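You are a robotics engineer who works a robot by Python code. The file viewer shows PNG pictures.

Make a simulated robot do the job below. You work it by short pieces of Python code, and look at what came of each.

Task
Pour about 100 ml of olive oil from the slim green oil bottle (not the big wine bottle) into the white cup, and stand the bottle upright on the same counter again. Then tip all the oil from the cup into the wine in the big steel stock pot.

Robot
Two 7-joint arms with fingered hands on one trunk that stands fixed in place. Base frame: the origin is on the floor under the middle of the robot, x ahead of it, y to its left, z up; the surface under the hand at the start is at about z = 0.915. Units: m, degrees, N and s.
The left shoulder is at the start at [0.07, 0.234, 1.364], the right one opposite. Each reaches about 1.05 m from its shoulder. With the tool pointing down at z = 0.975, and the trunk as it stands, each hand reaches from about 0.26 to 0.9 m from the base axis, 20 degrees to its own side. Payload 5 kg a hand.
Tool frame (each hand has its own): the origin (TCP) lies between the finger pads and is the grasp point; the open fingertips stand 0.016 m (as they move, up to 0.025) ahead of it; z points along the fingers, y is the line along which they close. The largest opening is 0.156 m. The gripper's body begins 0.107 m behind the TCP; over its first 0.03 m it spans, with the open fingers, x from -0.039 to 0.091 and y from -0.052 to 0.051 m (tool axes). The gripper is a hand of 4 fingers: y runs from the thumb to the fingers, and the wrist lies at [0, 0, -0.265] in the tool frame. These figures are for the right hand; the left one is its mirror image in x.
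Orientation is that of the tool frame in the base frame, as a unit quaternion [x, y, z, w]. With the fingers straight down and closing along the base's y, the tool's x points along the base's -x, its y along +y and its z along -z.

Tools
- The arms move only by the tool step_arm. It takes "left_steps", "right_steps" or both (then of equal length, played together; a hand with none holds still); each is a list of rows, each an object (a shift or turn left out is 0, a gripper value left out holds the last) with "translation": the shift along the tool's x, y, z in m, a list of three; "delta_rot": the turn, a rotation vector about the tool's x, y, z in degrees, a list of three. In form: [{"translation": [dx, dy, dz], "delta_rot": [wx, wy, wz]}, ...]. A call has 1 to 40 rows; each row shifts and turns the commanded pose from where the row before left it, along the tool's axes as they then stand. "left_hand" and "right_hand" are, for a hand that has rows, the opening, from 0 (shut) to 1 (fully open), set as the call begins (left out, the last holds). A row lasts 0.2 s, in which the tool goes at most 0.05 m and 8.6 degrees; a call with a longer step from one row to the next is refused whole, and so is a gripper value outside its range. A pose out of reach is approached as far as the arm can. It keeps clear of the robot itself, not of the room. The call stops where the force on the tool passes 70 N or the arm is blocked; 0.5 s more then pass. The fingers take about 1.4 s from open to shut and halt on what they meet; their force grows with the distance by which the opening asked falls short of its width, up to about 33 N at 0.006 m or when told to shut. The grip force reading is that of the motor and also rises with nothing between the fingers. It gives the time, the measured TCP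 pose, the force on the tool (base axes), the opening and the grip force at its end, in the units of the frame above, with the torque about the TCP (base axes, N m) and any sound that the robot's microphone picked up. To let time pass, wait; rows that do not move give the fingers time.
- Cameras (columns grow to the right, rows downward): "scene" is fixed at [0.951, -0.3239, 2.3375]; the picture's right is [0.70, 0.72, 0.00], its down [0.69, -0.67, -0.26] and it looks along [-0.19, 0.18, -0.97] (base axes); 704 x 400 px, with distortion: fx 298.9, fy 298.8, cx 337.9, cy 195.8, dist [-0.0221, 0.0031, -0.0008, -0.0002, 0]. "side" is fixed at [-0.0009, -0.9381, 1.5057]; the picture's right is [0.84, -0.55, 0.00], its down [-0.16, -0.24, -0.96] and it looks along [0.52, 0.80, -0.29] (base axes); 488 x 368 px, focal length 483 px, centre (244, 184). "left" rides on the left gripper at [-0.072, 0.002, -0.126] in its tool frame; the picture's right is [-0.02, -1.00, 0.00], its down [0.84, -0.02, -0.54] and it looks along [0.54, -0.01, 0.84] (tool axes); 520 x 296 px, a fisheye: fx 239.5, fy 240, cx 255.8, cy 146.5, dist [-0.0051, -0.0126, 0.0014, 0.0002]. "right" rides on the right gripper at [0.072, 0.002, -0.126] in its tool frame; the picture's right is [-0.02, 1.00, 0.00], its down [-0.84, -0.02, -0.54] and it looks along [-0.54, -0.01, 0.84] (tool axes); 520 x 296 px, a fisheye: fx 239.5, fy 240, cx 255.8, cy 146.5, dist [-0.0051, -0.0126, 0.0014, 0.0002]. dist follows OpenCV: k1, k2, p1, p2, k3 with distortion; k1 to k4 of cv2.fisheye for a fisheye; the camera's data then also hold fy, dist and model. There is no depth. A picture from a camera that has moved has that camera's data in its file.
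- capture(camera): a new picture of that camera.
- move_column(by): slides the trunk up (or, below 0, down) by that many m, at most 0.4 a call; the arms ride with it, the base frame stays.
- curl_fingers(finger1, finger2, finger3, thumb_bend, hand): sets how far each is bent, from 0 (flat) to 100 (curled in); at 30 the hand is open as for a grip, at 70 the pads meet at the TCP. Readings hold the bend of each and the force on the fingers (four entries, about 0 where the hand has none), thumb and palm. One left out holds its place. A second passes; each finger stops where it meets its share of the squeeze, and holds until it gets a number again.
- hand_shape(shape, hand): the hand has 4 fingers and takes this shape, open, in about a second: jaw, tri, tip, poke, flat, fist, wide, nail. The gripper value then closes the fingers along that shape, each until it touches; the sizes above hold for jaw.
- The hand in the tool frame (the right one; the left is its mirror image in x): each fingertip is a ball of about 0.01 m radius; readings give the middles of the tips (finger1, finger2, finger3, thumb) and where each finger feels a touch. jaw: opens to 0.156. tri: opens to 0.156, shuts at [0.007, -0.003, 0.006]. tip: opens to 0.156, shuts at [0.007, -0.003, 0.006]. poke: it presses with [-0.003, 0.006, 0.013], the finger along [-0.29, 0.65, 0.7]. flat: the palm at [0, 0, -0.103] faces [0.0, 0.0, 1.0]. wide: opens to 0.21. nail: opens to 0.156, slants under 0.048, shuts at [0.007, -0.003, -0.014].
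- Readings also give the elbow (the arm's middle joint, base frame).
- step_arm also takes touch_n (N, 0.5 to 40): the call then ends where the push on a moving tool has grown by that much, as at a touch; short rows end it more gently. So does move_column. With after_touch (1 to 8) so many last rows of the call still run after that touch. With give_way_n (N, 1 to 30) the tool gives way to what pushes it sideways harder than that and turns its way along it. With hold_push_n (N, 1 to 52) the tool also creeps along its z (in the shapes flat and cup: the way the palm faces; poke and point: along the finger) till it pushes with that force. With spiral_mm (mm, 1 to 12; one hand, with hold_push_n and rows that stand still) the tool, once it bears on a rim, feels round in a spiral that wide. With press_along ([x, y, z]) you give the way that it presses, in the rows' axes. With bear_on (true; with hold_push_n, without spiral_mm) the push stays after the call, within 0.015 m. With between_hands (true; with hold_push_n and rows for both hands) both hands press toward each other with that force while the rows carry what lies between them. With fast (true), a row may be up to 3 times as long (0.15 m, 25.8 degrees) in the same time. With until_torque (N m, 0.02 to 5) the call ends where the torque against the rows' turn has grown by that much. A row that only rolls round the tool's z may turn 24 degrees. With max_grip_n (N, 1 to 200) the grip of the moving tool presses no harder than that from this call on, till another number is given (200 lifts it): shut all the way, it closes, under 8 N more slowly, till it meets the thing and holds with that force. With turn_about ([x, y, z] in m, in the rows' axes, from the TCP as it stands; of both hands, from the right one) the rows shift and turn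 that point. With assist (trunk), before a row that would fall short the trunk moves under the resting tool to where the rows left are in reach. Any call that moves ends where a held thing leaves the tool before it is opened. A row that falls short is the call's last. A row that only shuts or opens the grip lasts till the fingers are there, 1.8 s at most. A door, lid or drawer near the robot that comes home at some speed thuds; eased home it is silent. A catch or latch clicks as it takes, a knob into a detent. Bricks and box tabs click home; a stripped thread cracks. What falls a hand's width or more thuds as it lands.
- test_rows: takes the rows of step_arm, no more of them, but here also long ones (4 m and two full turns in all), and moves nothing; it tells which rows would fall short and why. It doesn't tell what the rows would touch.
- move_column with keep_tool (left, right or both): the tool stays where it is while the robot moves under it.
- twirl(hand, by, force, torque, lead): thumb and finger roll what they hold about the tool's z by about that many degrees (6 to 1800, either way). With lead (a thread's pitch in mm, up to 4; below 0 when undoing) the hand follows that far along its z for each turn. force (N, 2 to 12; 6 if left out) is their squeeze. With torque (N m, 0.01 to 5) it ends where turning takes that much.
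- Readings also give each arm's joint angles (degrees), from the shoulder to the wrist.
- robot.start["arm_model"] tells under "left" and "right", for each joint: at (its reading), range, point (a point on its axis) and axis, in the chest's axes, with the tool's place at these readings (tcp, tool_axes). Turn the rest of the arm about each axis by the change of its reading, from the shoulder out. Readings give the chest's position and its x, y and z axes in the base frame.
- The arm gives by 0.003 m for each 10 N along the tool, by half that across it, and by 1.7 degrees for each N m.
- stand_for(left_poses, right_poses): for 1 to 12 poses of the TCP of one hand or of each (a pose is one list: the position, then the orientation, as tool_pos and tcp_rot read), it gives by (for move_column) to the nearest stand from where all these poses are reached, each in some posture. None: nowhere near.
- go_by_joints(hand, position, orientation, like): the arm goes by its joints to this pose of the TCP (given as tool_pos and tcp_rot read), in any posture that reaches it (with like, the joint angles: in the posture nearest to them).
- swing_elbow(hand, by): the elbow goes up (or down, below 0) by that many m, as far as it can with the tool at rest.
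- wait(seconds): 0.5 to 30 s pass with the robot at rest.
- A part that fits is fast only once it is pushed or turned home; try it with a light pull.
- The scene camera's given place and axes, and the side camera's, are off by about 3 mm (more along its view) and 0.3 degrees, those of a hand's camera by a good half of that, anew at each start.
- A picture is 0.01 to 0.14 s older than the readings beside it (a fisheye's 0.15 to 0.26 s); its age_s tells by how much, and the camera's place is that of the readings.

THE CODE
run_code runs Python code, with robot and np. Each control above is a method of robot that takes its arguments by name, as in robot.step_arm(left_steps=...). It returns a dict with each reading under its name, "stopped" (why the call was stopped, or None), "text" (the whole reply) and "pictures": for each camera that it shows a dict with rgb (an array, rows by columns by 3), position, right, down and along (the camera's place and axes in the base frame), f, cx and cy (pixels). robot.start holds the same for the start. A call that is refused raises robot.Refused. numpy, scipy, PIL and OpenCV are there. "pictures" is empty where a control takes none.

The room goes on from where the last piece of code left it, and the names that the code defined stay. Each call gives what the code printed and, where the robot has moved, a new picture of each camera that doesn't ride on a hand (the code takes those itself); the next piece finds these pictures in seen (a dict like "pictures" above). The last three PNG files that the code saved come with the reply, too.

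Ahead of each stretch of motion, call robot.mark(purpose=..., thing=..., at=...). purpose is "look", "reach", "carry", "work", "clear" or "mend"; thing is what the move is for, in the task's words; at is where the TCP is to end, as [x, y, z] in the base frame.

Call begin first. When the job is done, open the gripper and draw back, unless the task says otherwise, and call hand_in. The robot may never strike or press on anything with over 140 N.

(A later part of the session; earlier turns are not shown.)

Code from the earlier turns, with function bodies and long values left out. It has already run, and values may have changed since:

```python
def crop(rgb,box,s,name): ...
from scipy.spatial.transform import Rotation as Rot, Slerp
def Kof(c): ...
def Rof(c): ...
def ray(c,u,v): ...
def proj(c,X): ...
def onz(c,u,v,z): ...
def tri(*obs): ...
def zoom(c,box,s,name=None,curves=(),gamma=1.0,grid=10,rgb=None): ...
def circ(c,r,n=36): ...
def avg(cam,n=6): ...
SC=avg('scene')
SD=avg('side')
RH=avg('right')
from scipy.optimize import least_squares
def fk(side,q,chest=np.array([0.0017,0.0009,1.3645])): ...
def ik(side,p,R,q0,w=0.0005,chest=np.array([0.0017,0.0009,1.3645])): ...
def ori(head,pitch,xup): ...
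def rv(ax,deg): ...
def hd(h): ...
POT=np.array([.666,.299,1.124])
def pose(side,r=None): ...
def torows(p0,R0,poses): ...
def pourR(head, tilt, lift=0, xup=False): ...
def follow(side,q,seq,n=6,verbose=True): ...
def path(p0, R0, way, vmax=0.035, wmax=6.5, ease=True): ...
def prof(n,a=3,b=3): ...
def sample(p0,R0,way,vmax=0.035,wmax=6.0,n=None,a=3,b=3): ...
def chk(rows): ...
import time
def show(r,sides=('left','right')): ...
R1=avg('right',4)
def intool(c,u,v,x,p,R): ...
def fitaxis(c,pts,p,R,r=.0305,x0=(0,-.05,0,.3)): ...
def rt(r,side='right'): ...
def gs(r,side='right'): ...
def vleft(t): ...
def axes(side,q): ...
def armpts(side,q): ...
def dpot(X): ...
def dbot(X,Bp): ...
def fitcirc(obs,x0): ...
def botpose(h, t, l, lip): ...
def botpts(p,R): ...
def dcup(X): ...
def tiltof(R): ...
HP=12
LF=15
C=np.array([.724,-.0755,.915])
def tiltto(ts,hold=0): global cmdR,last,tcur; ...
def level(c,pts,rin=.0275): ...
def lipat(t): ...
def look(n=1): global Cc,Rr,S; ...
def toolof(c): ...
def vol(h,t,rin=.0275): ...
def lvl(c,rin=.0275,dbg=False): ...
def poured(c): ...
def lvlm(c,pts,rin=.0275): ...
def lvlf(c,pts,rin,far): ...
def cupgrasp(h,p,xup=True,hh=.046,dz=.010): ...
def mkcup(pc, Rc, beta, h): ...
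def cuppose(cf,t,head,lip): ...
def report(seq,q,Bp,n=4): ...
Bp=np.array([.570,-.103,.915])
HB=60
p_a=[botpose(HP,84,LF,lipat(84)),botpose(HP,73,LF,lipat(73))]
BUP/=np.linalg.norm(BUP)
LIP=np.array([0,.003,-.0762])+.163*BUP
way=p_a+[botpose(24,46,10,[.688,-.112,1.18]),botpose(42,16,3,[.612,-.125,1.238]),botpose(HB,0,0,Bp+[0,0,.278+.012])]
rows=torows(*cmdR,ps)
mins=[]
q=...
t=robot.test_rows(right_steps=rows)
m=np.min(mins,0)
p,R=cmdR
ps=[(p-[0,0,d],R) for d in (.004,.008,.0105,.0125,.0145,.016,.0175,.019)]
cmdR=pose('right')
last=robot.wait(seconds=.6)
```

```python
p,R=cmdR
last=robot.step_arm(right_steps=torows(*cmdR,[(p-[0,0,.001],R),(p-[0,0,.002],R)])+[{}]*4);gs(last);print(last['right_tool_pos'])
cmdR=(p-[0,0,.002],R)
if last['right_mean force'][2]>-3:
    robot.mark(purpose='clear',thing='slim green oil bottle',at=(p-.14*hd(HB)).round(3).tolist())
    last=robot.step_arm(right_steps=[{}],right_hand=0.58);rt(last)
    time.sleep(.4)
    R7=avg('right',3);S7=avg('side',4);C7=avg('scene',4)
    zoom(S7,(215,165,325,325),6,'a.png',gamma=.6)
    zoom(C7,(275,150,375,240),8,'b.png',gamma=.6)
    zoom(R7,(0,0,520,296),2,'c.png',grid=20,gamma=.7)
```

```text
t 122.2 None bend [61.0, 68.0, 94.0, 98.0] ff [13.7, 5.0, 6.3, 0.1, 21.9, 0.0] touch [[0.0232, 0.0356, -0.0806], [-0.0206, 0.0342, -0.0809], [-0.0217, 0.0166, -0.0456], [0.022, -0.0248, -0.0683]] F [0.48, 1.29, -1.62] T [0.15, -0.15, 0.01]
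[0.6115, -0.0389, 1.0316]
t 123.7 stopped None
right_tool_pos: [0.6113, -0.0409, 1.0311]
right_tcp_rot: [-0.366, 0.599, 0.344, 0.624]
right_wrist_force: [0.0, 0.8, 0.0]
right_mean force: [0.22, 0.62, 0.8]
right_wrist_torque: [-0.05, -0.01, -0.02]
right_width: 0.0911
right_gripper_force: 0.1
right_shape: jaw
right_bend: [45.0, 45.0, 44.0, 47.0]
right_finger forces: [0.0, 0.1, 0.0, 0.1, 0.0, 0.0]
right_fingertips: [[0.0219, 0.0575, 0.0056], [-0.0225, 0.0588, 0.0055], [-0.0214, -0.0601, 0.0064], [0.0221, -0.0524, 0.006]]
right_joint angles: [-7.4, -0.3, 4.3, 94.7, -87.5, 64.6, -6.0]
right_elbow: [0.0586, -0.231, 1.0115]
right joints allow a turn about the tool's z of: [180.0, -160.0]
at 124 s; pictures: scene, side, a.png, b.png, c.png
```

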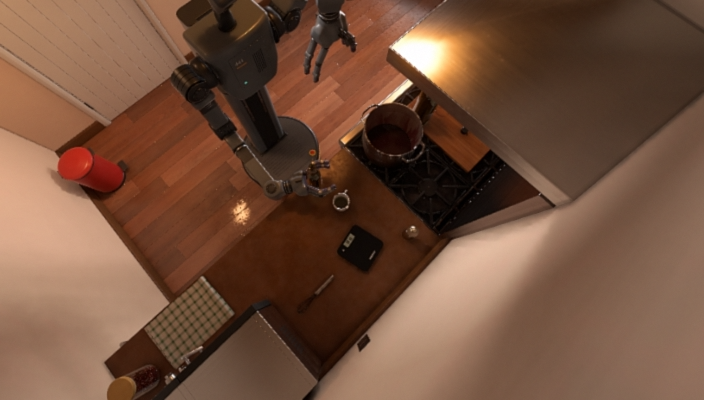

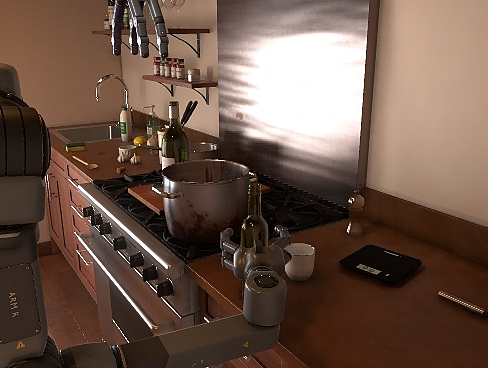

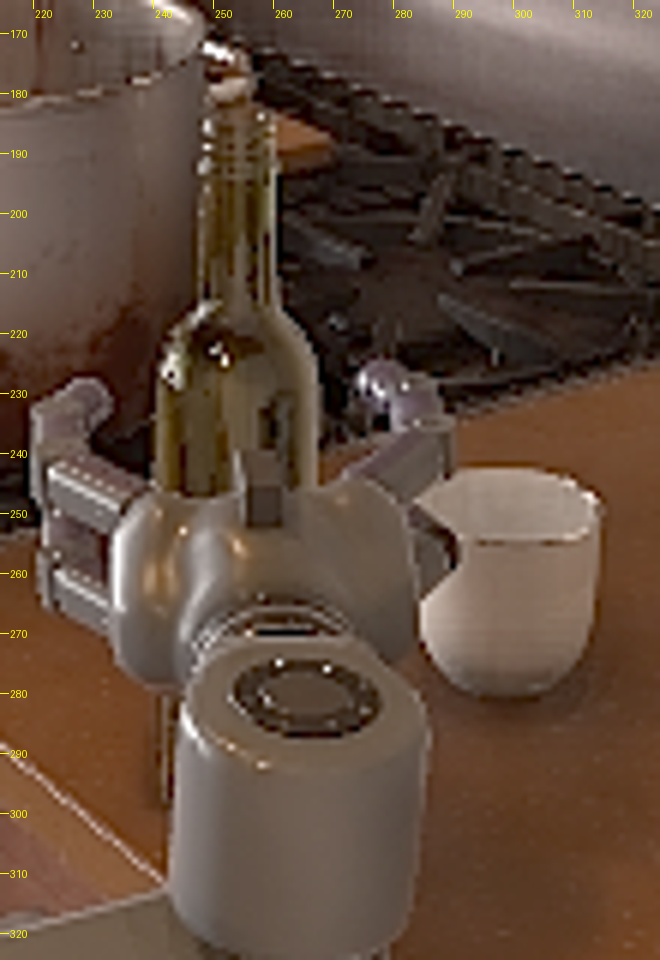

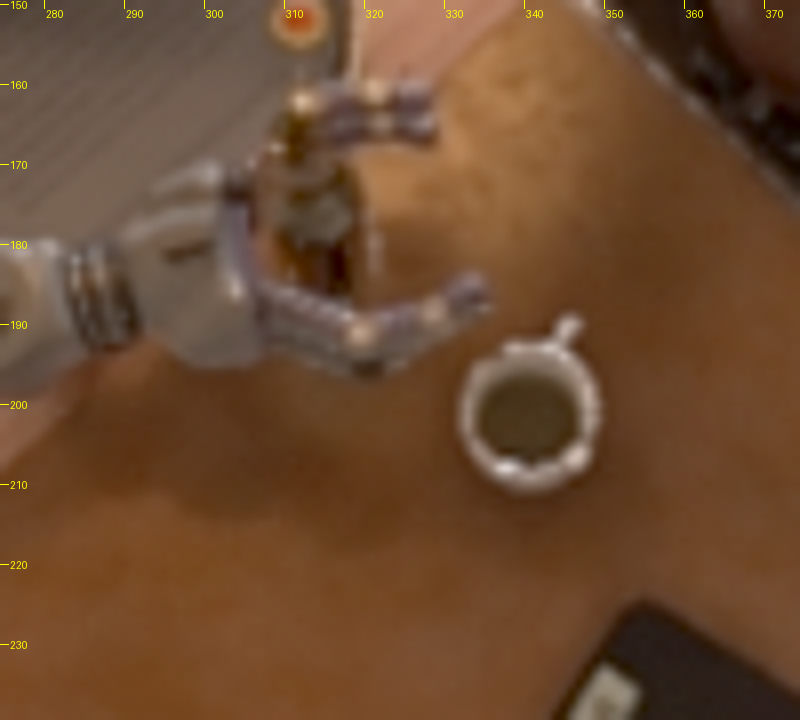

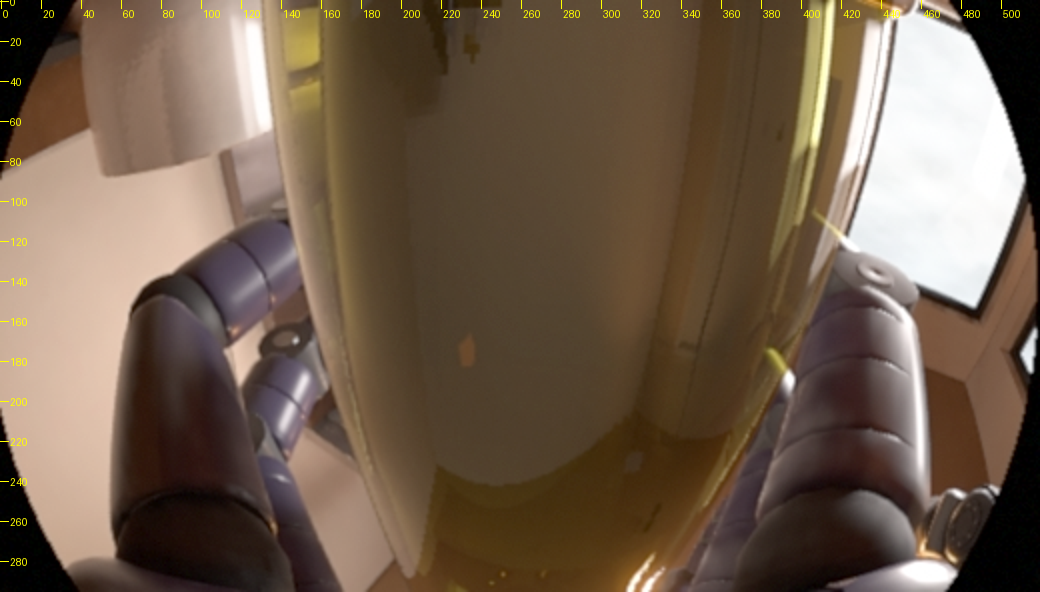

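```python
Bp=np.array([.571,-.100,.915])
def chain(hc,pit,beta,hp,lipxy=(.69,.275),tend=118):
    pc,Rc=cupgrasp(hc,pit,True,hh=.046,dz=.005);cf=mkcup(pc,Rc,beta,hc)
    p,R=cmdR
    s0=[(p-.145*hd(HB)+[0,0,.012],R),(np.array([.615,-.235,1.07]),ori((hc+HB)/2,pit/2,False)@rv([0,0,1],-90)),(pc-.115*Rc[:,2],Rc),(pc,Rc)]
    s1=[(pc+[.01,0,.16],Rc),cuppose(cf,0,(hc+hp)/2,[.77,.07,1.28]),cuppose(cf,10,hp,[*lipxy,1.24]),cuppose(cf,55,hp,[*lipxy,1.19]),cuppose(cf,90,hp,[*lipxy,1.18]),cuppose(cf,tend,hp,[*lipxy,1.19])]
    return s0,s1,cf
for a in ((70,30,50,40),(75,30,50,40),(70,35,50,40),(75,25,55,40),(70,30,50,55),(70,30,50,25)):
    s0,s1,cf=chain(*a)
    try: print(a,robot.test_rows(right_steps=torows(*cmdR,s0+s1))['text'].split('\n')[0])
    except Exception as e: print(a,e)
```

```text
(70, 30, 50, 40) every row is in reach
(75, 30, 50, 40) every row is in reach
(70, 35, 50, 40) every row is in reach
(75, 25, 55, 40) right hand would fall short: row 4 (row 4: joint 7 at its end (1 is at the shoulder); short by 0.114 m and 2.0 degrees; another posture of the arm reaches the last pose; with assist the robot looks for a place from which the rows are in reach)
(70, 30, 50, 55) every row is in reach
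(70, 30, 50, 25) every row is in reach
at 124 s; pictures: scene, side
```

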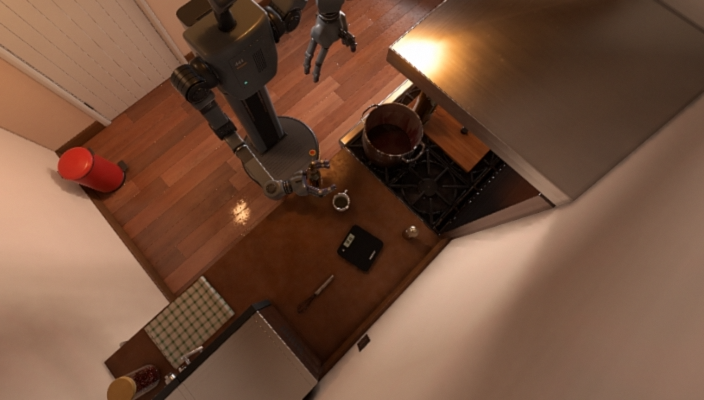

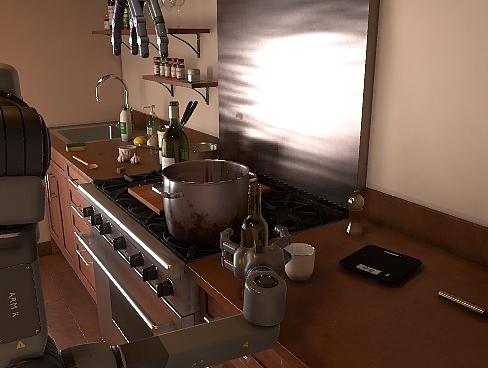

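```python
HC,PC=70,35
pc,Rc=cupgrasp(HC,PC,True,hh=.046,dz=.005)
def handpts(p,R,tip):
    F=[]
    for x in(-.022,.022):
        for s in(-1,1):
            K=np.array([[.03,-.115],[.04+.35*tip*.85,-.062],[.03+.62*tip,-.024],[tip,.006]])
            for i in range(3):
                for u in np.linspace(0,1,5): y,z=K[i]*(1-u)+K[i+1]*u;F.append([x,s*y,z])
    box=np.array([[x,y,z] for x in np.linspace(-.042,.091,5) for y in (-.055,0,.055) for z in (-.165,-.135,-.107)])
    return p+np.array(F)@R.T,p+box@R.T
p,R=cmdR
way=[(p-.07*hd(HB)+[0,0,.004],R),(p-.135*hd(HB)+[0,0,.012],R),(np.array([.555,-.205,1.065]),ori(62,6,False)@rv([0,0,1],-35)),(np.array([.62,-.23,1.075]),ori(65,20,False)@rv([0,0,1],-105)),(pc-.105*Rc[:,2],Rc)]
ps=sample(*cmdR,way,vmax=.035,wmax=7.3,a=2,b=3);rows=torows(*cmdR,ps);print(chk(rows))
q=np.array(last['right_joint angles']);M=[]
for p_,R_ in ps:
    F,Bx=handpts(p_,R_,.06);q,e=ik('right',p_,R_,q);A,_=armpts('right',q)
    M.append((dbot(F,Bp)-.012,dbot(Bx,Bp),dcup(F)-.012,min(F[:,2].min()-.012,Bx[:,2].min()),A[A[:,0]>.51][:,2].min() if (A[:,0]>.51).any() else 9))
print(np.round(M,3).T,q.round())
s0,s1,cf=chain(HC,PC,50,40)
t=robot.test_rows(right_steps=torows(*cmdR,ps[1::2]+[ps[-1],(pc,Rc)]+s1));print(t['text'])
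```

```text
(32, np.float64(0.039), np.float64(9.3))
[[0.004 0.015 0.012 0.024 0.036 0.041 0.045 0.05  0.055 0.057 0.059 0.061
  0.064 0.068 0.073 0.075 0.073 0.07  0.067 0.064 0.06  0.053 0.046 0.043
  0.039 0.036 0.034 0.033 0.032 0.031 0.029 0.029]
 [0.015 0.044 0.078 0.117 0.141 0.154 0.162 0.171 0.176 0.178 0.18  0.182
  0.182 0.182 0.181 0.179 0.176 0.175 0.174 0.173 0.172 0.17  0.166 0.158
  0.149 0.139 0.134 0.123 0.106 0.092 0.083 0.08 ]
 [0.018 0.034 0.06  0.096 0.117 0.128 0.139 0.149 0.158 0.163 0.167 0.17
  0.167 0.163 0.16  0.157 0.154 0.152 0.149 0.146 0.143 0.138 0.133 0.126
  0.119 0.11  0.101 0.09  0.079 0.069 0.062 0.059]
 [0.935 0.937 0.939 0.943 0.948 0.952 0.956 0.961 0.968 0.973 0.98  0.989
  0.995 0.996 0.998 1.    1.003 1.002 1.001 1.001 1.    0.999 0.998 0.997
  0.996 0.994 0.993 0.993 0.992 0.991 0.991 0.991]
 [0.929 9.    9.    9.    9.    9.    9.    9.    9.    9.    9.    9.
  9.    1.039 1.044 1.047 1.054 1.056 1.06  1.06  1.062 1.064 1.065 1.066
  1.068 1.069 1.07  1.071 1.072 1.071 1.072 1.073]] [  19.   26.   -3.   82. -102.   81. -160.]
every row is in reach
right fingertips at the last pose, as now bent (base frame): [[0.667, 0.298, 1.185], [0.652, 0.326, 1.216], [0.719, 0.27, 1.297], [0.729, 0.246, 1.26]]
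at 124 s; pictures: scene, side
```

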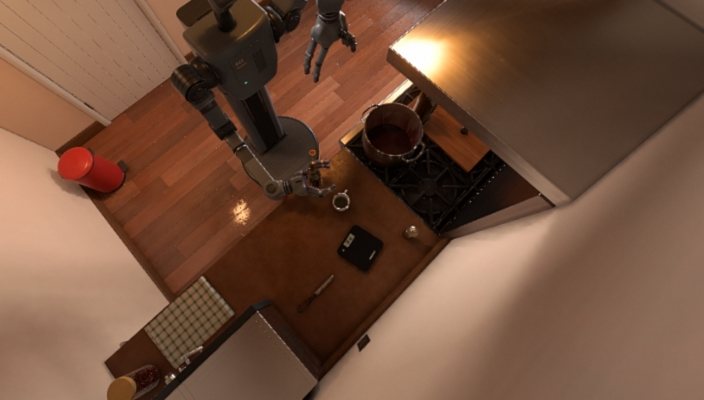

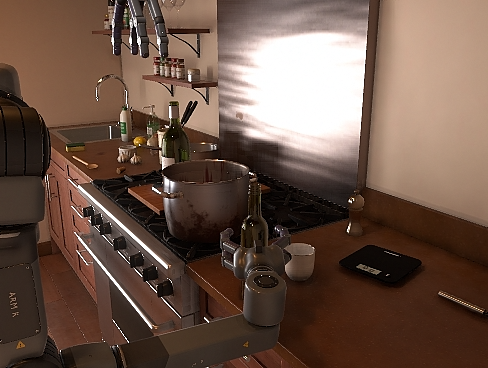

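```python
ps=sample(*cmdR,way,vmax=.032,wmax=6.5,a=2,b=3);rows=torows(*cmdR,ps);print(chk(rows))
robot.mark(purpose='clear',thing='slim green oil bottle',at=ps[4][0].round(3).tolist())
last=robot.step_arm(right_steps=rows[:5]);print(last['stopped'],last['right_finger forces'])
if last['stopped'] is None:
    robot.mark(purpose='reach',thing='white cup',at=pc.round(3).tolist())
    last=robot.step_arm(right_steps=rows[5:],right_hand=0.70)
cmdR=ps[-1] if last['stopped'] is None else pose('right');rt(last)
time.sleep(.4)
R8=avg('right',5)
zoom(R8,(0,0,520,296),3,'a.png',grid=20,gamma=.8,curves=[circ([C[0],C[1],.992],.04)])
```

```text
(35, np.float64(0.036), np.float64(8.5))
None [0.1, 0.0, 0.1, 0.0, 0.0, 0.0]
t 132.4 stopped None
right_tool_pos: [0.6939, -0.161, 1.0235]
right_tcp_rot: [0.726, 0.509, 0.381, -0.264]
right_wrist_force: [-0.6, 0.3, -0.5]
right_wrist_torque: [-0.03, -0.01, -0.02]
right_width: 0.1044
right_gripper_force: 0.1
right_shape: jaw
right_bend: [42.0, 42.0, 42.0, 44.0]
right_finger forces: [0.0, 0.0, 0.0, 0.0, 0.0, 0.0]
right_fingertips: [[0.0216, 0.0644, 0.0058], [-0.0221, 0.0646, 0.0055], [-0.0219, -0.064, 0.0064], [0.0218, -0.0637, 0.0057]]
right_joint angles: [19.5, 25.7, -3.1, 81.3, -102.5, 80.6, -160.7]
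right_elbow: [0.2095, -0.3834, 1.0746]
right joints allow a turn about the tool's z of: [350.0, -10.0]
at 132 s; pictures: scene, side, a.png
```

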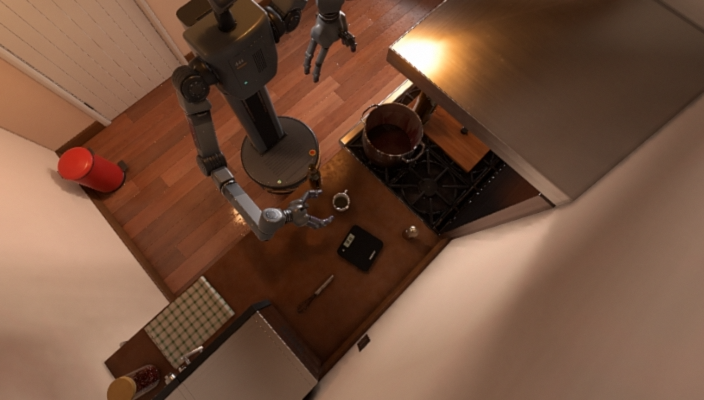

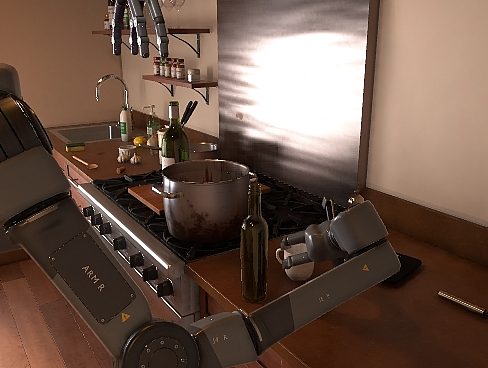

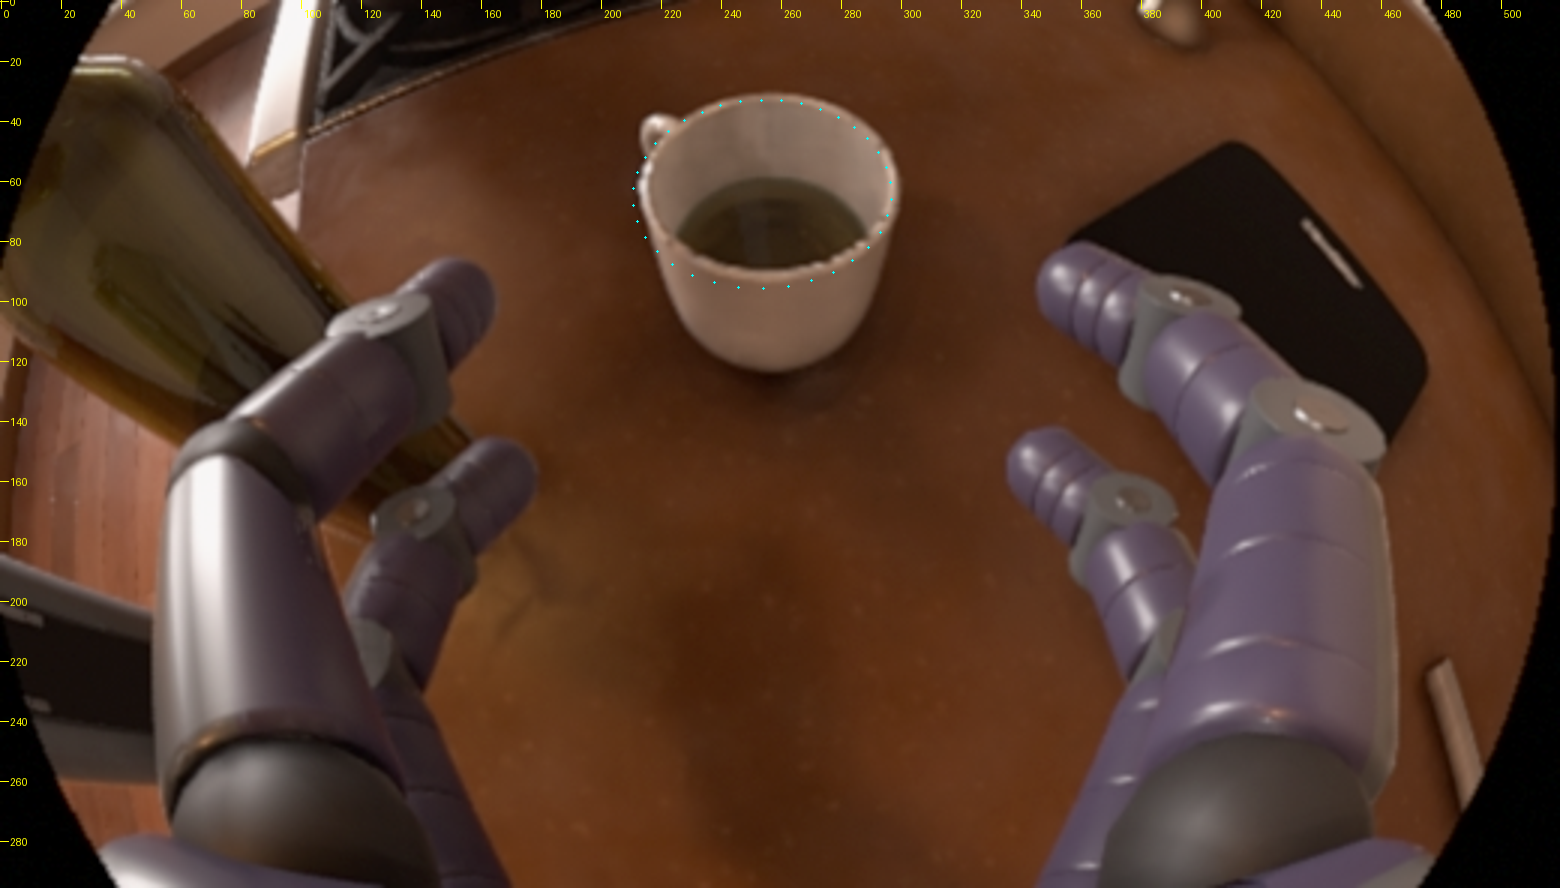

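```python
zoom(R8,(200,20,312,132),10,'a.png',gamma=.7)
rim8=[(212,62),(299.5,63),(256,30.7),(230,36.5),(283,37.5),(254,93.7),(230,87.5),(280,88)]
print(fitcirc([(R8,rim8),(RH,[(281,126),(312.4,124),(296,139.7),(285,135.5),(308,134.5),(296,112.5)]),(R1,[(161.7,29.3),(212.3,22),(187,26.7)])],[.724,-.075,.992,.04]))
for z in (.990,.992,.994):
    X=np.array([onz(R8,u,v,z) for u,v in rim8]);s=least_squares(lambda c:np.linalg.norm(X[:,:2]-c[:2],axis=1)-c[2],[.72,-.07,.04]);print(z,s.x,s.fun.round(4))
```

```text
(array([ 0.7272, -0.0725,  0.9907,  0.041 ]), array([0.1, 0.3, 0.1, 0.6, 0.1, 0. , 0.5, 0.2, 0.8, 0.4, 0.7, 0.2, 1. ,
       0.2, 0.2, 0. , 0.2]))
0.99 [ 0.7275 -0.0716  0.0413] [-0.      0.0003 -0.0004  0.0005 -0.0002  0.0002 -0.0004  0.    ]
0.992 [ 0.7268 -0.0733  0.0408] [-0.      0.0002 -0.0004  0.0005 -0.0002  0.0002 -0.0004  0.    ]
0.994 [ 0.7262 -0.0751  0.0403] [-0.      0.0002 -0.0004  0.0005 -0.0002  0.0002 -0.0004  0.    ]
at 132 s; pictures: a.png
```

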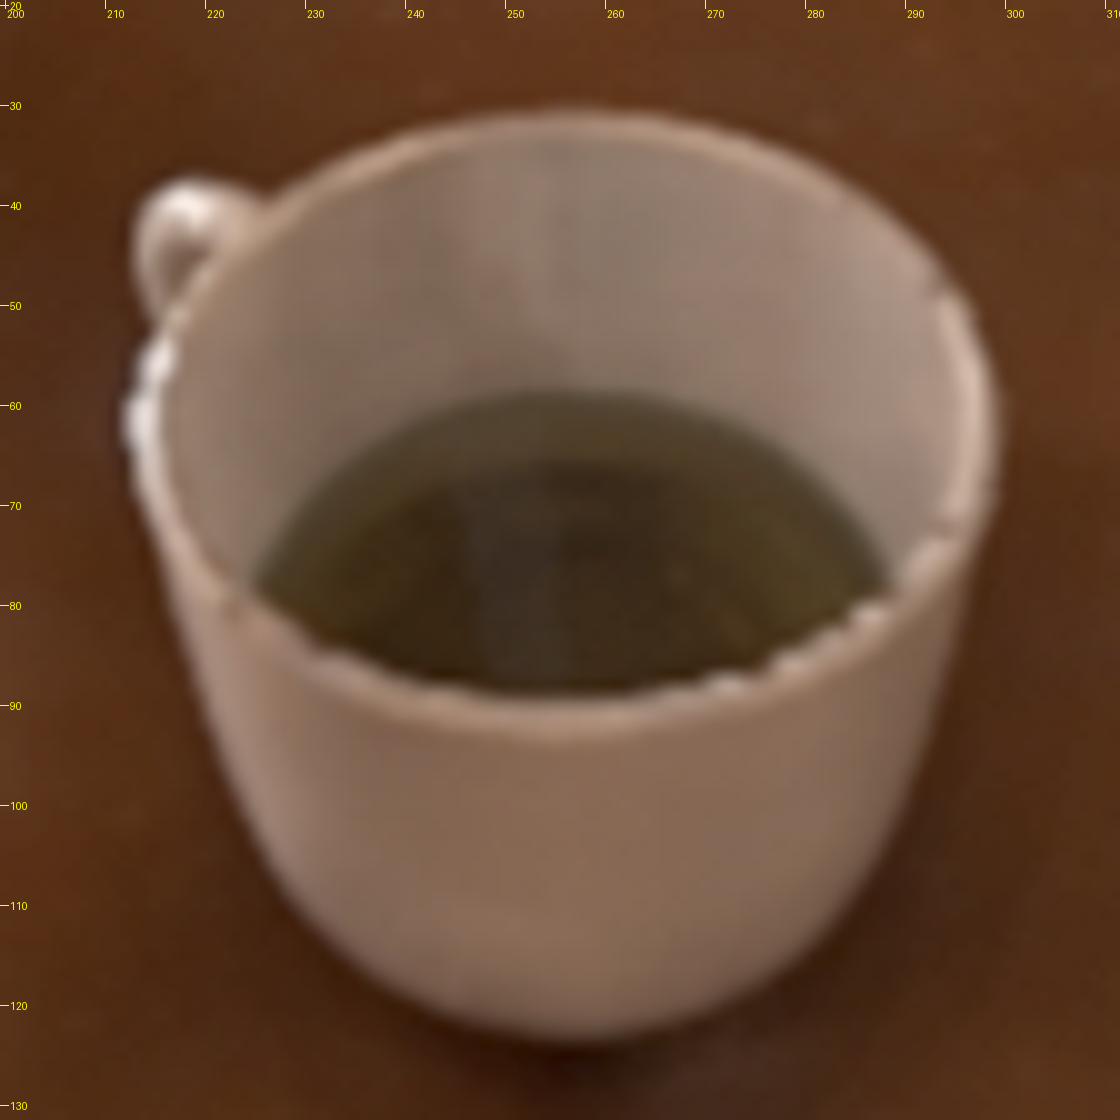

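```python
C=np.array([.7268,-.0732,.915])
oil=[(256,58.3),(240,62),(230,70),(225,77.5),(272,61.3),(283,70),(288.5,77.5)]
for z in (.945,.950,.953,.956,.960):
    X=np.array([onz(R8,u,v,z) for u,v in oil]);print(z,np.linalg.norm(X[:,:2]-C[:2],axis=1).round(4))
# outer profile from the side camera's silhouette at the start
zoom(SD,(270,238,320,288),20,'a.png',gamma=.6,grid=5,curves=[circ([C[0]+.003,C[1]-.002,z+.002],r_,48) for z,r_ in((.992,.0405),(.953,.0385),(.935,.035),(.923,.029),(.915,.02))])
zoom(R8,(200,20,312,132),9,'b.png',gamma=.7,curves=[circ([C[0],C[1],z],r_,48) for z,r_ in((.992,.0405),(.953,.0385),(.935,.035),(.923,.029),(.915,.02))])
```

```text
0.945 [0.0438 0.0427 0.0398 0.0383 0.0431 0.0399 0.0391]
0.95 [0.0391 0.0384 0.0365 0.036  0.0389 0.0368 0.0371]
0.953 [0.0363 0.0359 0.0347 0.0349 0.0364 0.0351 0.0361]
0.956 [0.0335 0.0334 0.0329 0.0338 0.0339 0.0335 0.0352]
0.96 [0.0297 0.0301 0.0308 0.0327 0.0307 0.0315 0.0342]
at 132 s; pictures: a.png, b.png
```

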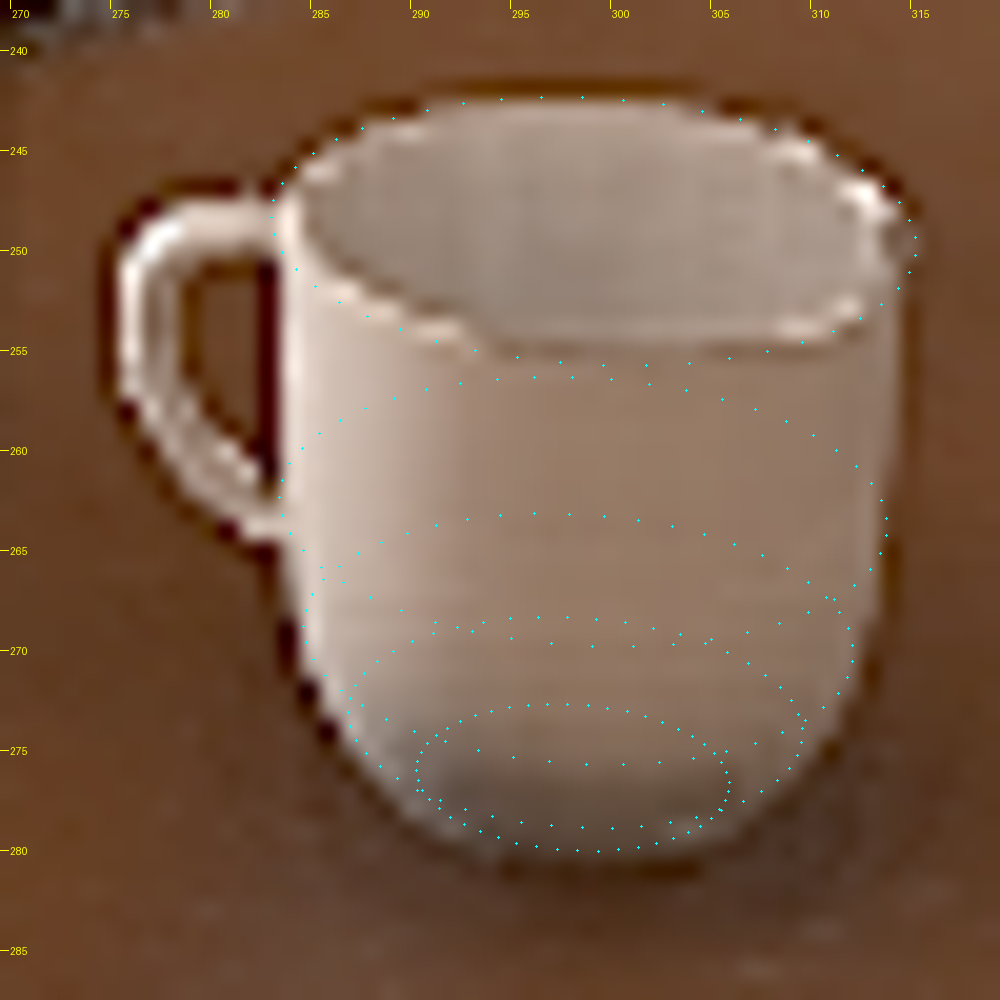

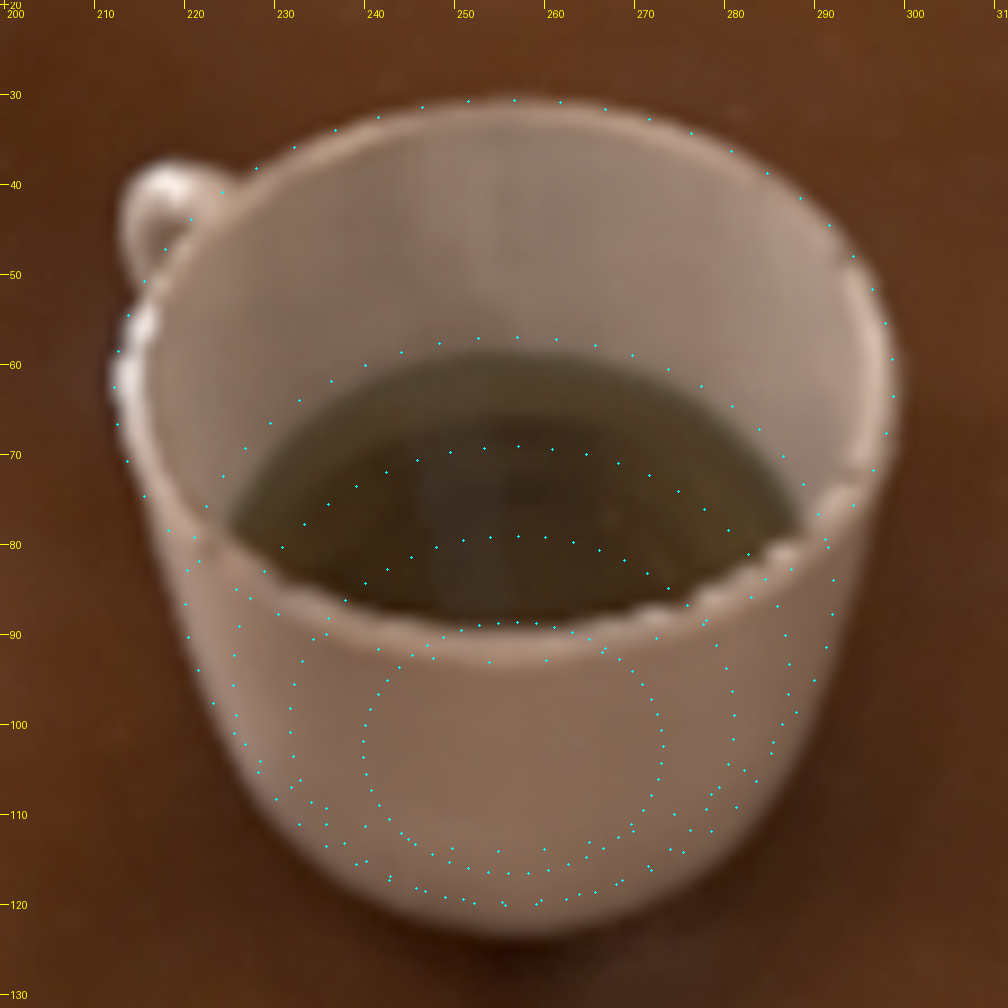

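```python
pc,Rc=cupgrasp(HC,PC,True,hh=.047,dz=.005)
ps=sample(*cmdR,[(pc,Rc)],vmax=.02,a=2,b=3);rows=torows(*cmdR,ps);print(chk(rows))
print(robot.test_rows(right_steps=rows)['text'])
robot.mark(purpose='reach',thing='white cup',at=pc.round(3).tolist())
last=robot.step_arm(right_steps=rows);cmdR=ps[-1] if last['stopped'] is None else pose('right');gs(last);print(last['right_tool_pos'],pc,last['right_joint angles'])
if last['stopped'] is None and np.linalg.norm(pose('right')[0]-pc)<.003:
    last=robot.step_arm(right_steps=[{}]*5,right_hand=0.40,max_grip_n=20);rt(last)
time.sleep(.3)
R9=avg('right',4)
zoom(R9,(0,0,520,296),3,'a.png',grid=20,gamma=.8,curves=[circ([C[0],C[1],.992],.0408)])
```

```text
(8, np.float64(0.018), np.float64(0.0))
every row is in reach
right fingertips at the last pose, as now bent (base frame): [[0.792, -0.083, 0.981], [0.784, -0.106, 0.945], [0.664, -0.062, 0.944], [0.672, -0.039, 0.98]]
t 134.2 None bend [42.0, 42.0, 42.0, 44.0] ff [0.0, 0.0, 0.1, 0.0, 0.0, 0.0] touch None F None T [0.01, 0.02, 0.02]
[0.7268, -0.0774, 0.9652] [ 0.7254 -0.077   0.9649] [23.5, 18.2, -10.0, 72.1, -107.5, 72.8, -163.3]
t 136.6 stopped None
right_tool_pos: [0.7267, -0.0776, 0.965]
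right_tcp_rot: [0.726, 0.509, 0.38, -0.264]
right_wrist_force: [1.2, 0.1, -0.6]
right_mean force: [0.09, 0.1, 0.12]
right_wrist_torque: [-0.01, 0.02, 0.04]
right_width: 0.0651
right_gripper_force: 17.1
right_shape: jaw
right_bend: [54.0, 54.0, 53.0, 53.0]
right_finger forces: [15.2, 15.2, 15.2, 0.0, 14.3, 0.0]
right_fingertips: [[0.0217, 0.0412, 0.0061], [-0.0226, 0.0408, 0.0057], [-0.0223, -0.0425, 0.0053], [0.0219, -0.0435, 0.0057]]
right_touch: [[0.0215, 0.0349, 0.0033], [-0.0216, 0.0333, 0.006], [-0.0204, -0.0361, 0.0071], [0.0212, -0.0356, 0.0041]]
right_joint angles: [23.4, 18.2, -10.0, 72.3, -107.6, 72.7, -163.3]
right_elbow: [0.2361, -0.3365, 1.0714]
right joints allow a turn about the tool's z of: [330.0, -10.0]
at 137 s; pictures: scene, side, a.png
```

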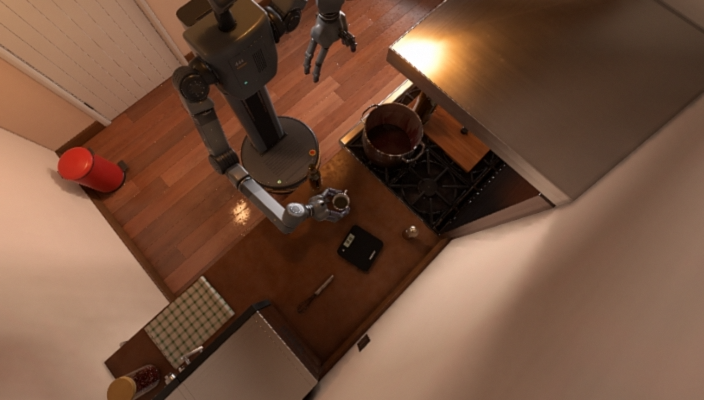

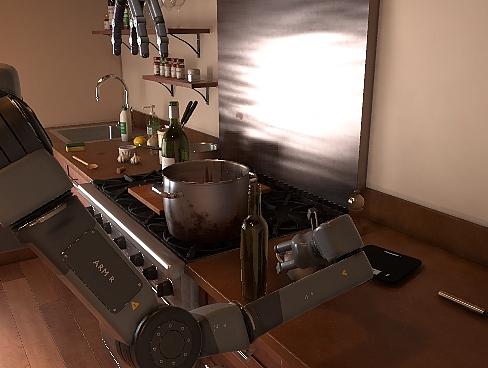

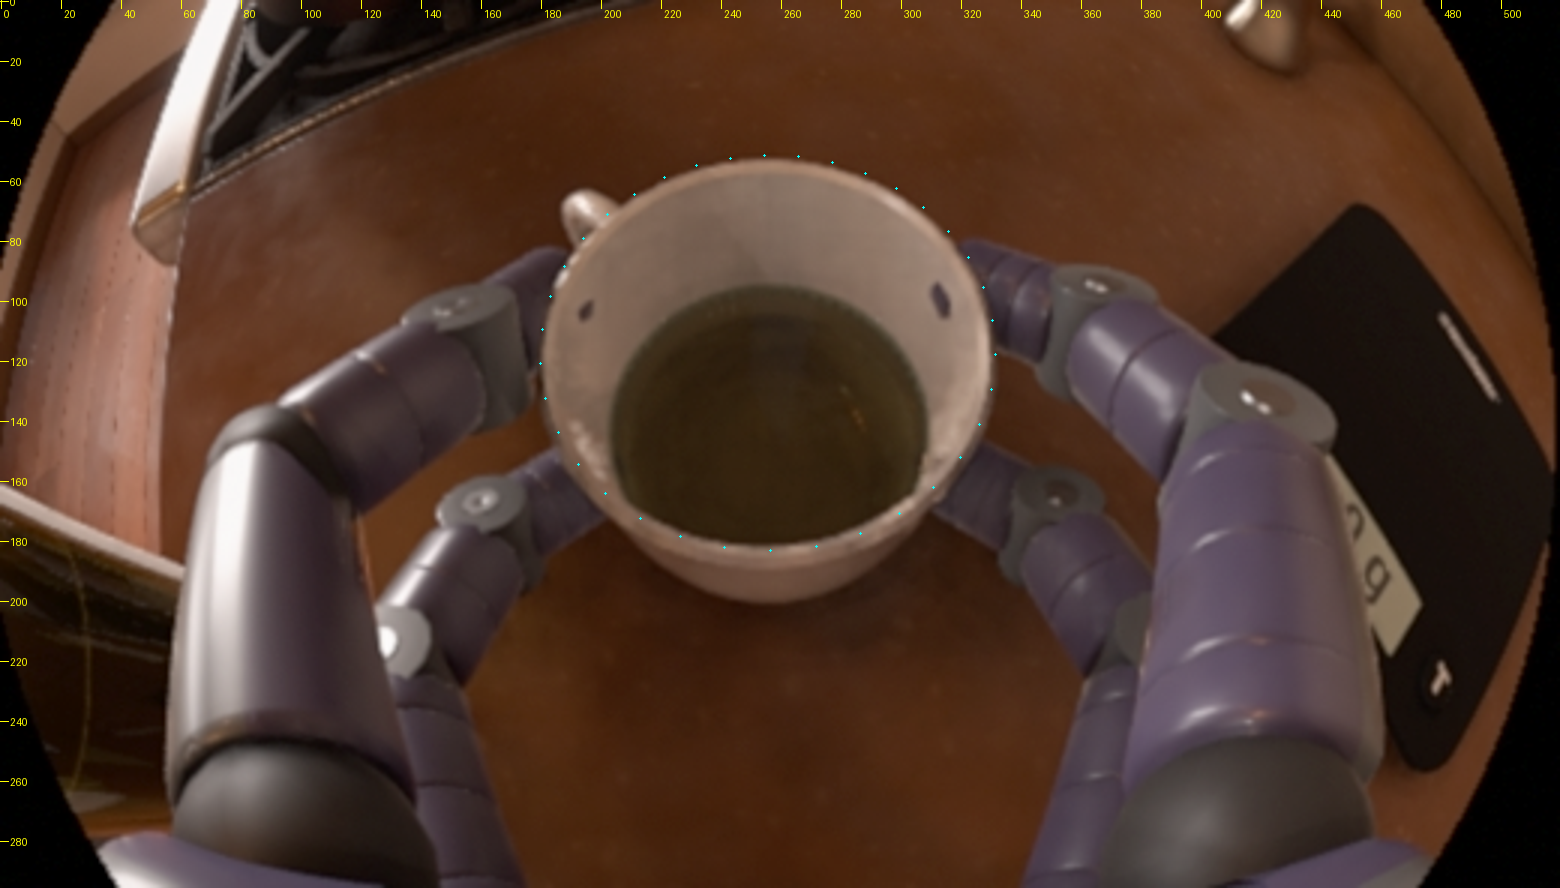

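```python
pL,RL=pose('left');FL,BL=handpts(pL,RL,.088);BL=pL+(((BL-pL)@RL)*[-1,1,1])@RL.T;LP=np.vstack([FL,BL])
print('wine bottle top',tri((SD,173.5-1.4,102.5+.8),(RH,517,170))[0],onz(SC,424,118,.97))
def cuppts(p,R):
    X=np.vstack([circ([C[0],C[1],z],r_,16) for z,r_ in((.992,.041),(.955,.04),(.93,.035),(.915,.022))]+[C+[0,0,z]+.066*hd(110) for z in(.045,.068)])
    return p+((X-pc)@Rc)@R.T
def plan(beta,hp,lipxy,tend=118,zs=(1.235,1.185,1.172,1.18)):
    cf=mkcup(pc,Rc,beta,HC)
    w1=[(pc+[.003,0,.05],Rc),(pc+[.025,.02,.19],Rc),cuppose(cf,0,(HC+hp)/2+4,[.79,.08,1.275]),cuppose(cf,12,hp,[*lipxy,zs[0]])]
    w2=[cuppose(cf,t,hp,[*lipxy,z]) for t,z in zip((12,30,55,75,95,tend),np.interp((12,30,55,75,95,tend),(12,55,90,tend),zs))]
    return cf,w1,w2
def clear(ps,q):
    M=[]
    for p_,R_ in ps:
        q,e=ik('right',p_,R_,q);A,_=armpts('right',q);F,Bx=handpts(p_,R_,.042);X=np.vstack([A,Bx]);Cu=cuppts(p_,R_)
        M.append((min(dbot(X,Bp),dbot(F,Bp)-.012),min(dpot(X),dpot(F)-.012),dpot(Cu),np.linalg.norm(X[:,None]-LP[None],axis=2).min()-.012,e))
    return np.array(M),q
q0=np.array(last['right_joint angles'])
for a in ((45,40,(.675,.28)),(45,55,(.675,.28)),(45,65,(.675,.27)),(35,55,(.675,.28))):
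    cf,w1,w2=plan(*a)
    ps1=sample(pc,Rc,w1,vmax=.035,wmax=5);M1,q=clear(ps1,q0);ps2=sample(*w2[0],w2[1:],wmax=8);M2,q2=clear(ps2,q)
    print(a,'carry',M1[:,:4].min(0).round(3),M1[:,4].max().round(3),q.round(),'pour',M2[:,:4].min(0).round(3),M2[:,4].max().round(3),q2.round())
    print('    ',robot.test_rows(right_steps=torows(pc,Rc,ps1[1::2]+w2))['text'].split('\n')[0])
```

```text
wine bottle top [0.6644 0.4825 1.301 ] [0.6982 0.5356 0.97  ]
(45, 40, (0.675, 0.28)) carry [0.043 0.077 0.066 0.045] 0.0 [  46.  -10.  -40.   94. -162.   87.  -66.] pour [0.088 0.03  0.076 0.018] 0.003 [  61.   14.  -64.  100. -164.   48.   95.]
     every row is in reach
(45, 55, (0.675, 0.28)) carry [0.043 0.075 0.065 0.046] 0.0 [  47.   -6.  -37.   92. -147.   83.  -82.] pour [0.087 0.031 0.073 0.055] 0.0 [  18.  -23.  -19.   96. -152.   57.   10.]
     every row is in reach
(45, 65, (0.675, 0.27)) carry [0.043 0.073 0.063 0.052] 0.0 [  47.   -3.  -34.   89. -137.   83.  -94.] pour [0.052 0.037 0.067 0.052] 0.0 [  22.  -23.  -13.   91. -140.   65.   -1.]
     every row is in reach
(35, 55, (0.675, 0.28)) carry [0.043 0.075 0.064 0.045] 0.0 [  48.   -5.  -37.   91. -146.   85.  -83.] pour [0.089 0.042 0.07  0.051] 0.0 [  22.  -22.  -20.   95. -155.   62.   24.]
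     every row is in reach
at 137 s; pictures: scene, side
```

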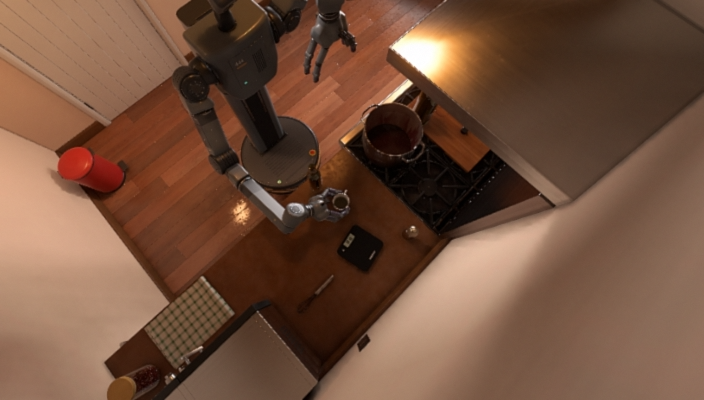

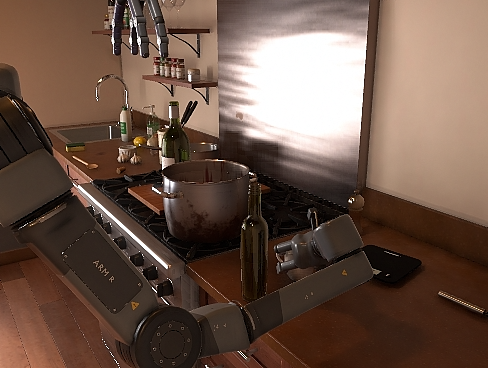

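```python
cf,w1,w2=plan(38,57,(.675,.282))
ps1=sample(pc,Rc,w1,vmax=.03,wmax=4,a=4,b=4);M1,q=clear(ps1,q0);print(M1[:,:4].round(3).T)
rows=torows(*cmdR,ps1);print(chk(rows),[round(np.degrees(np.arccos(np.clip((R_@cf[0])[2],-1,1)))) for _,R_ in ps1])
t=robot.test_rows(right_steps=rows);print(t['text'])
if 'every row is in reach' in t['text'] and M1[:,:4].min()>.035:
    robot.mark(purpose='carry',thing='white cup to the stock pot',at=ps1[-1][0].round(3).tolist())
    last=robot.step_arm(right_steps=rows);cmdR=ps1[-1] if last['stopped'] is None else pose('right');rt(last)
    time.sleep(.3)
    R10=avg('right',3);p_,R_=pose('right')
    zoom(R10,(0,0,520,296),3,'a.png',grid=20,gamma=.7,curves=[cuppts(p_,R_)[:16],circ(POT,.13,72),np.array([[.675,.282,z] for z in np.linspace(1.0,1.235,12)])])
```

```text
[[0.043 0.043 0.044 0.047 0.051 0.057 0.077 0.08  0.082 0.082 0.09  0.105
  0.112 0.097 0.084 0.073 0.065 0.06  0.06  0.066 0.072 0.08  0.086 0.089]
 [0.203 0.203 0.203 0.203 0.202 0.199 0.195 0.192 0.19  0.183 0.174 0.161
  0.145 0.129 0.114 0.101 0.092 0.089 0.084 0.075 0.076 0.079 0.081 0.082]
 [0.182 0.182 0.182 0.182 0.181 0.178 0.174 0.17  0.166 0.158 0.15  0.143
  0.134 0.119 0.101 0.086 0.074 0.069 0.065 0.066 0.073 0.077 0.076 0.075]
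 [0.426 0.417 0.403 0.385 0.367 0.35  0.334 0.32  0.306 0.288 0.267 0.249
  0.235 0.226 0.218 0.201 0.175 0.146 0.114 0.081 0.056 0.046 0.047 0.049]]
(24, np.float64(0.033), np.float64(3.1)) [0, 0, 0, 0, 0, 0, 0, 0, 0, 0, 0, 0, 0, 0, 1, 1, 3, 4, 6, 7, 9, 11, 12, 12]
every row is in reach
right fingertips at the last pose, as now bent (base frame): [[0.675, 0.257, 1.225], [0.652, 0.236, 1.194], [0.589, 0.289, 1.204], [0.611, 0.311, 1.236]]
t 141.8 stopped None
right_tool_pos: [0.629, 0.2679, 1.2182]
right_tcp_rot: [0.844, 0.367, 0.327, -0.214]
right_wrist_force: [0.0, 0.0, -2.9]
right_wrist_torque: [0.01, 0.01, -0.02]
right_width: 0.0651
right_gripper_force: 15.9
right_shape: jaw
right_bend: [54.0, 54.0, 53.0, 53.0]
right_finger forces: [14.1, 14.3, 13.7, 0.0, 14.0, 0.0]
right_fingertips: [[0.0217, 0.0412, 0.0061], [-0.0226, 0.0408, 0.0057], [-0.0223, -0.0425, 0.0053], [0.0219, -0.0435, 0.0057]]
right_touch: [[0.0222, 0.0334, 0.0041], [-0.0206, 0.0336, 0.0059], [-0.0212, -0.0363, 0.0072], [0.0217, -0.0358, 0.0025]]
right_joint angles: [48.2, -4.4, -37.0, 90.8, -144.0, 83.5, -84.8]
right_elbow: [0.35, -0.1889, 1.1524]
right joints allow a turn about the tool's z of: [50.0, -100.0]
at 142 s; pictures: scene, side, a.png
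```

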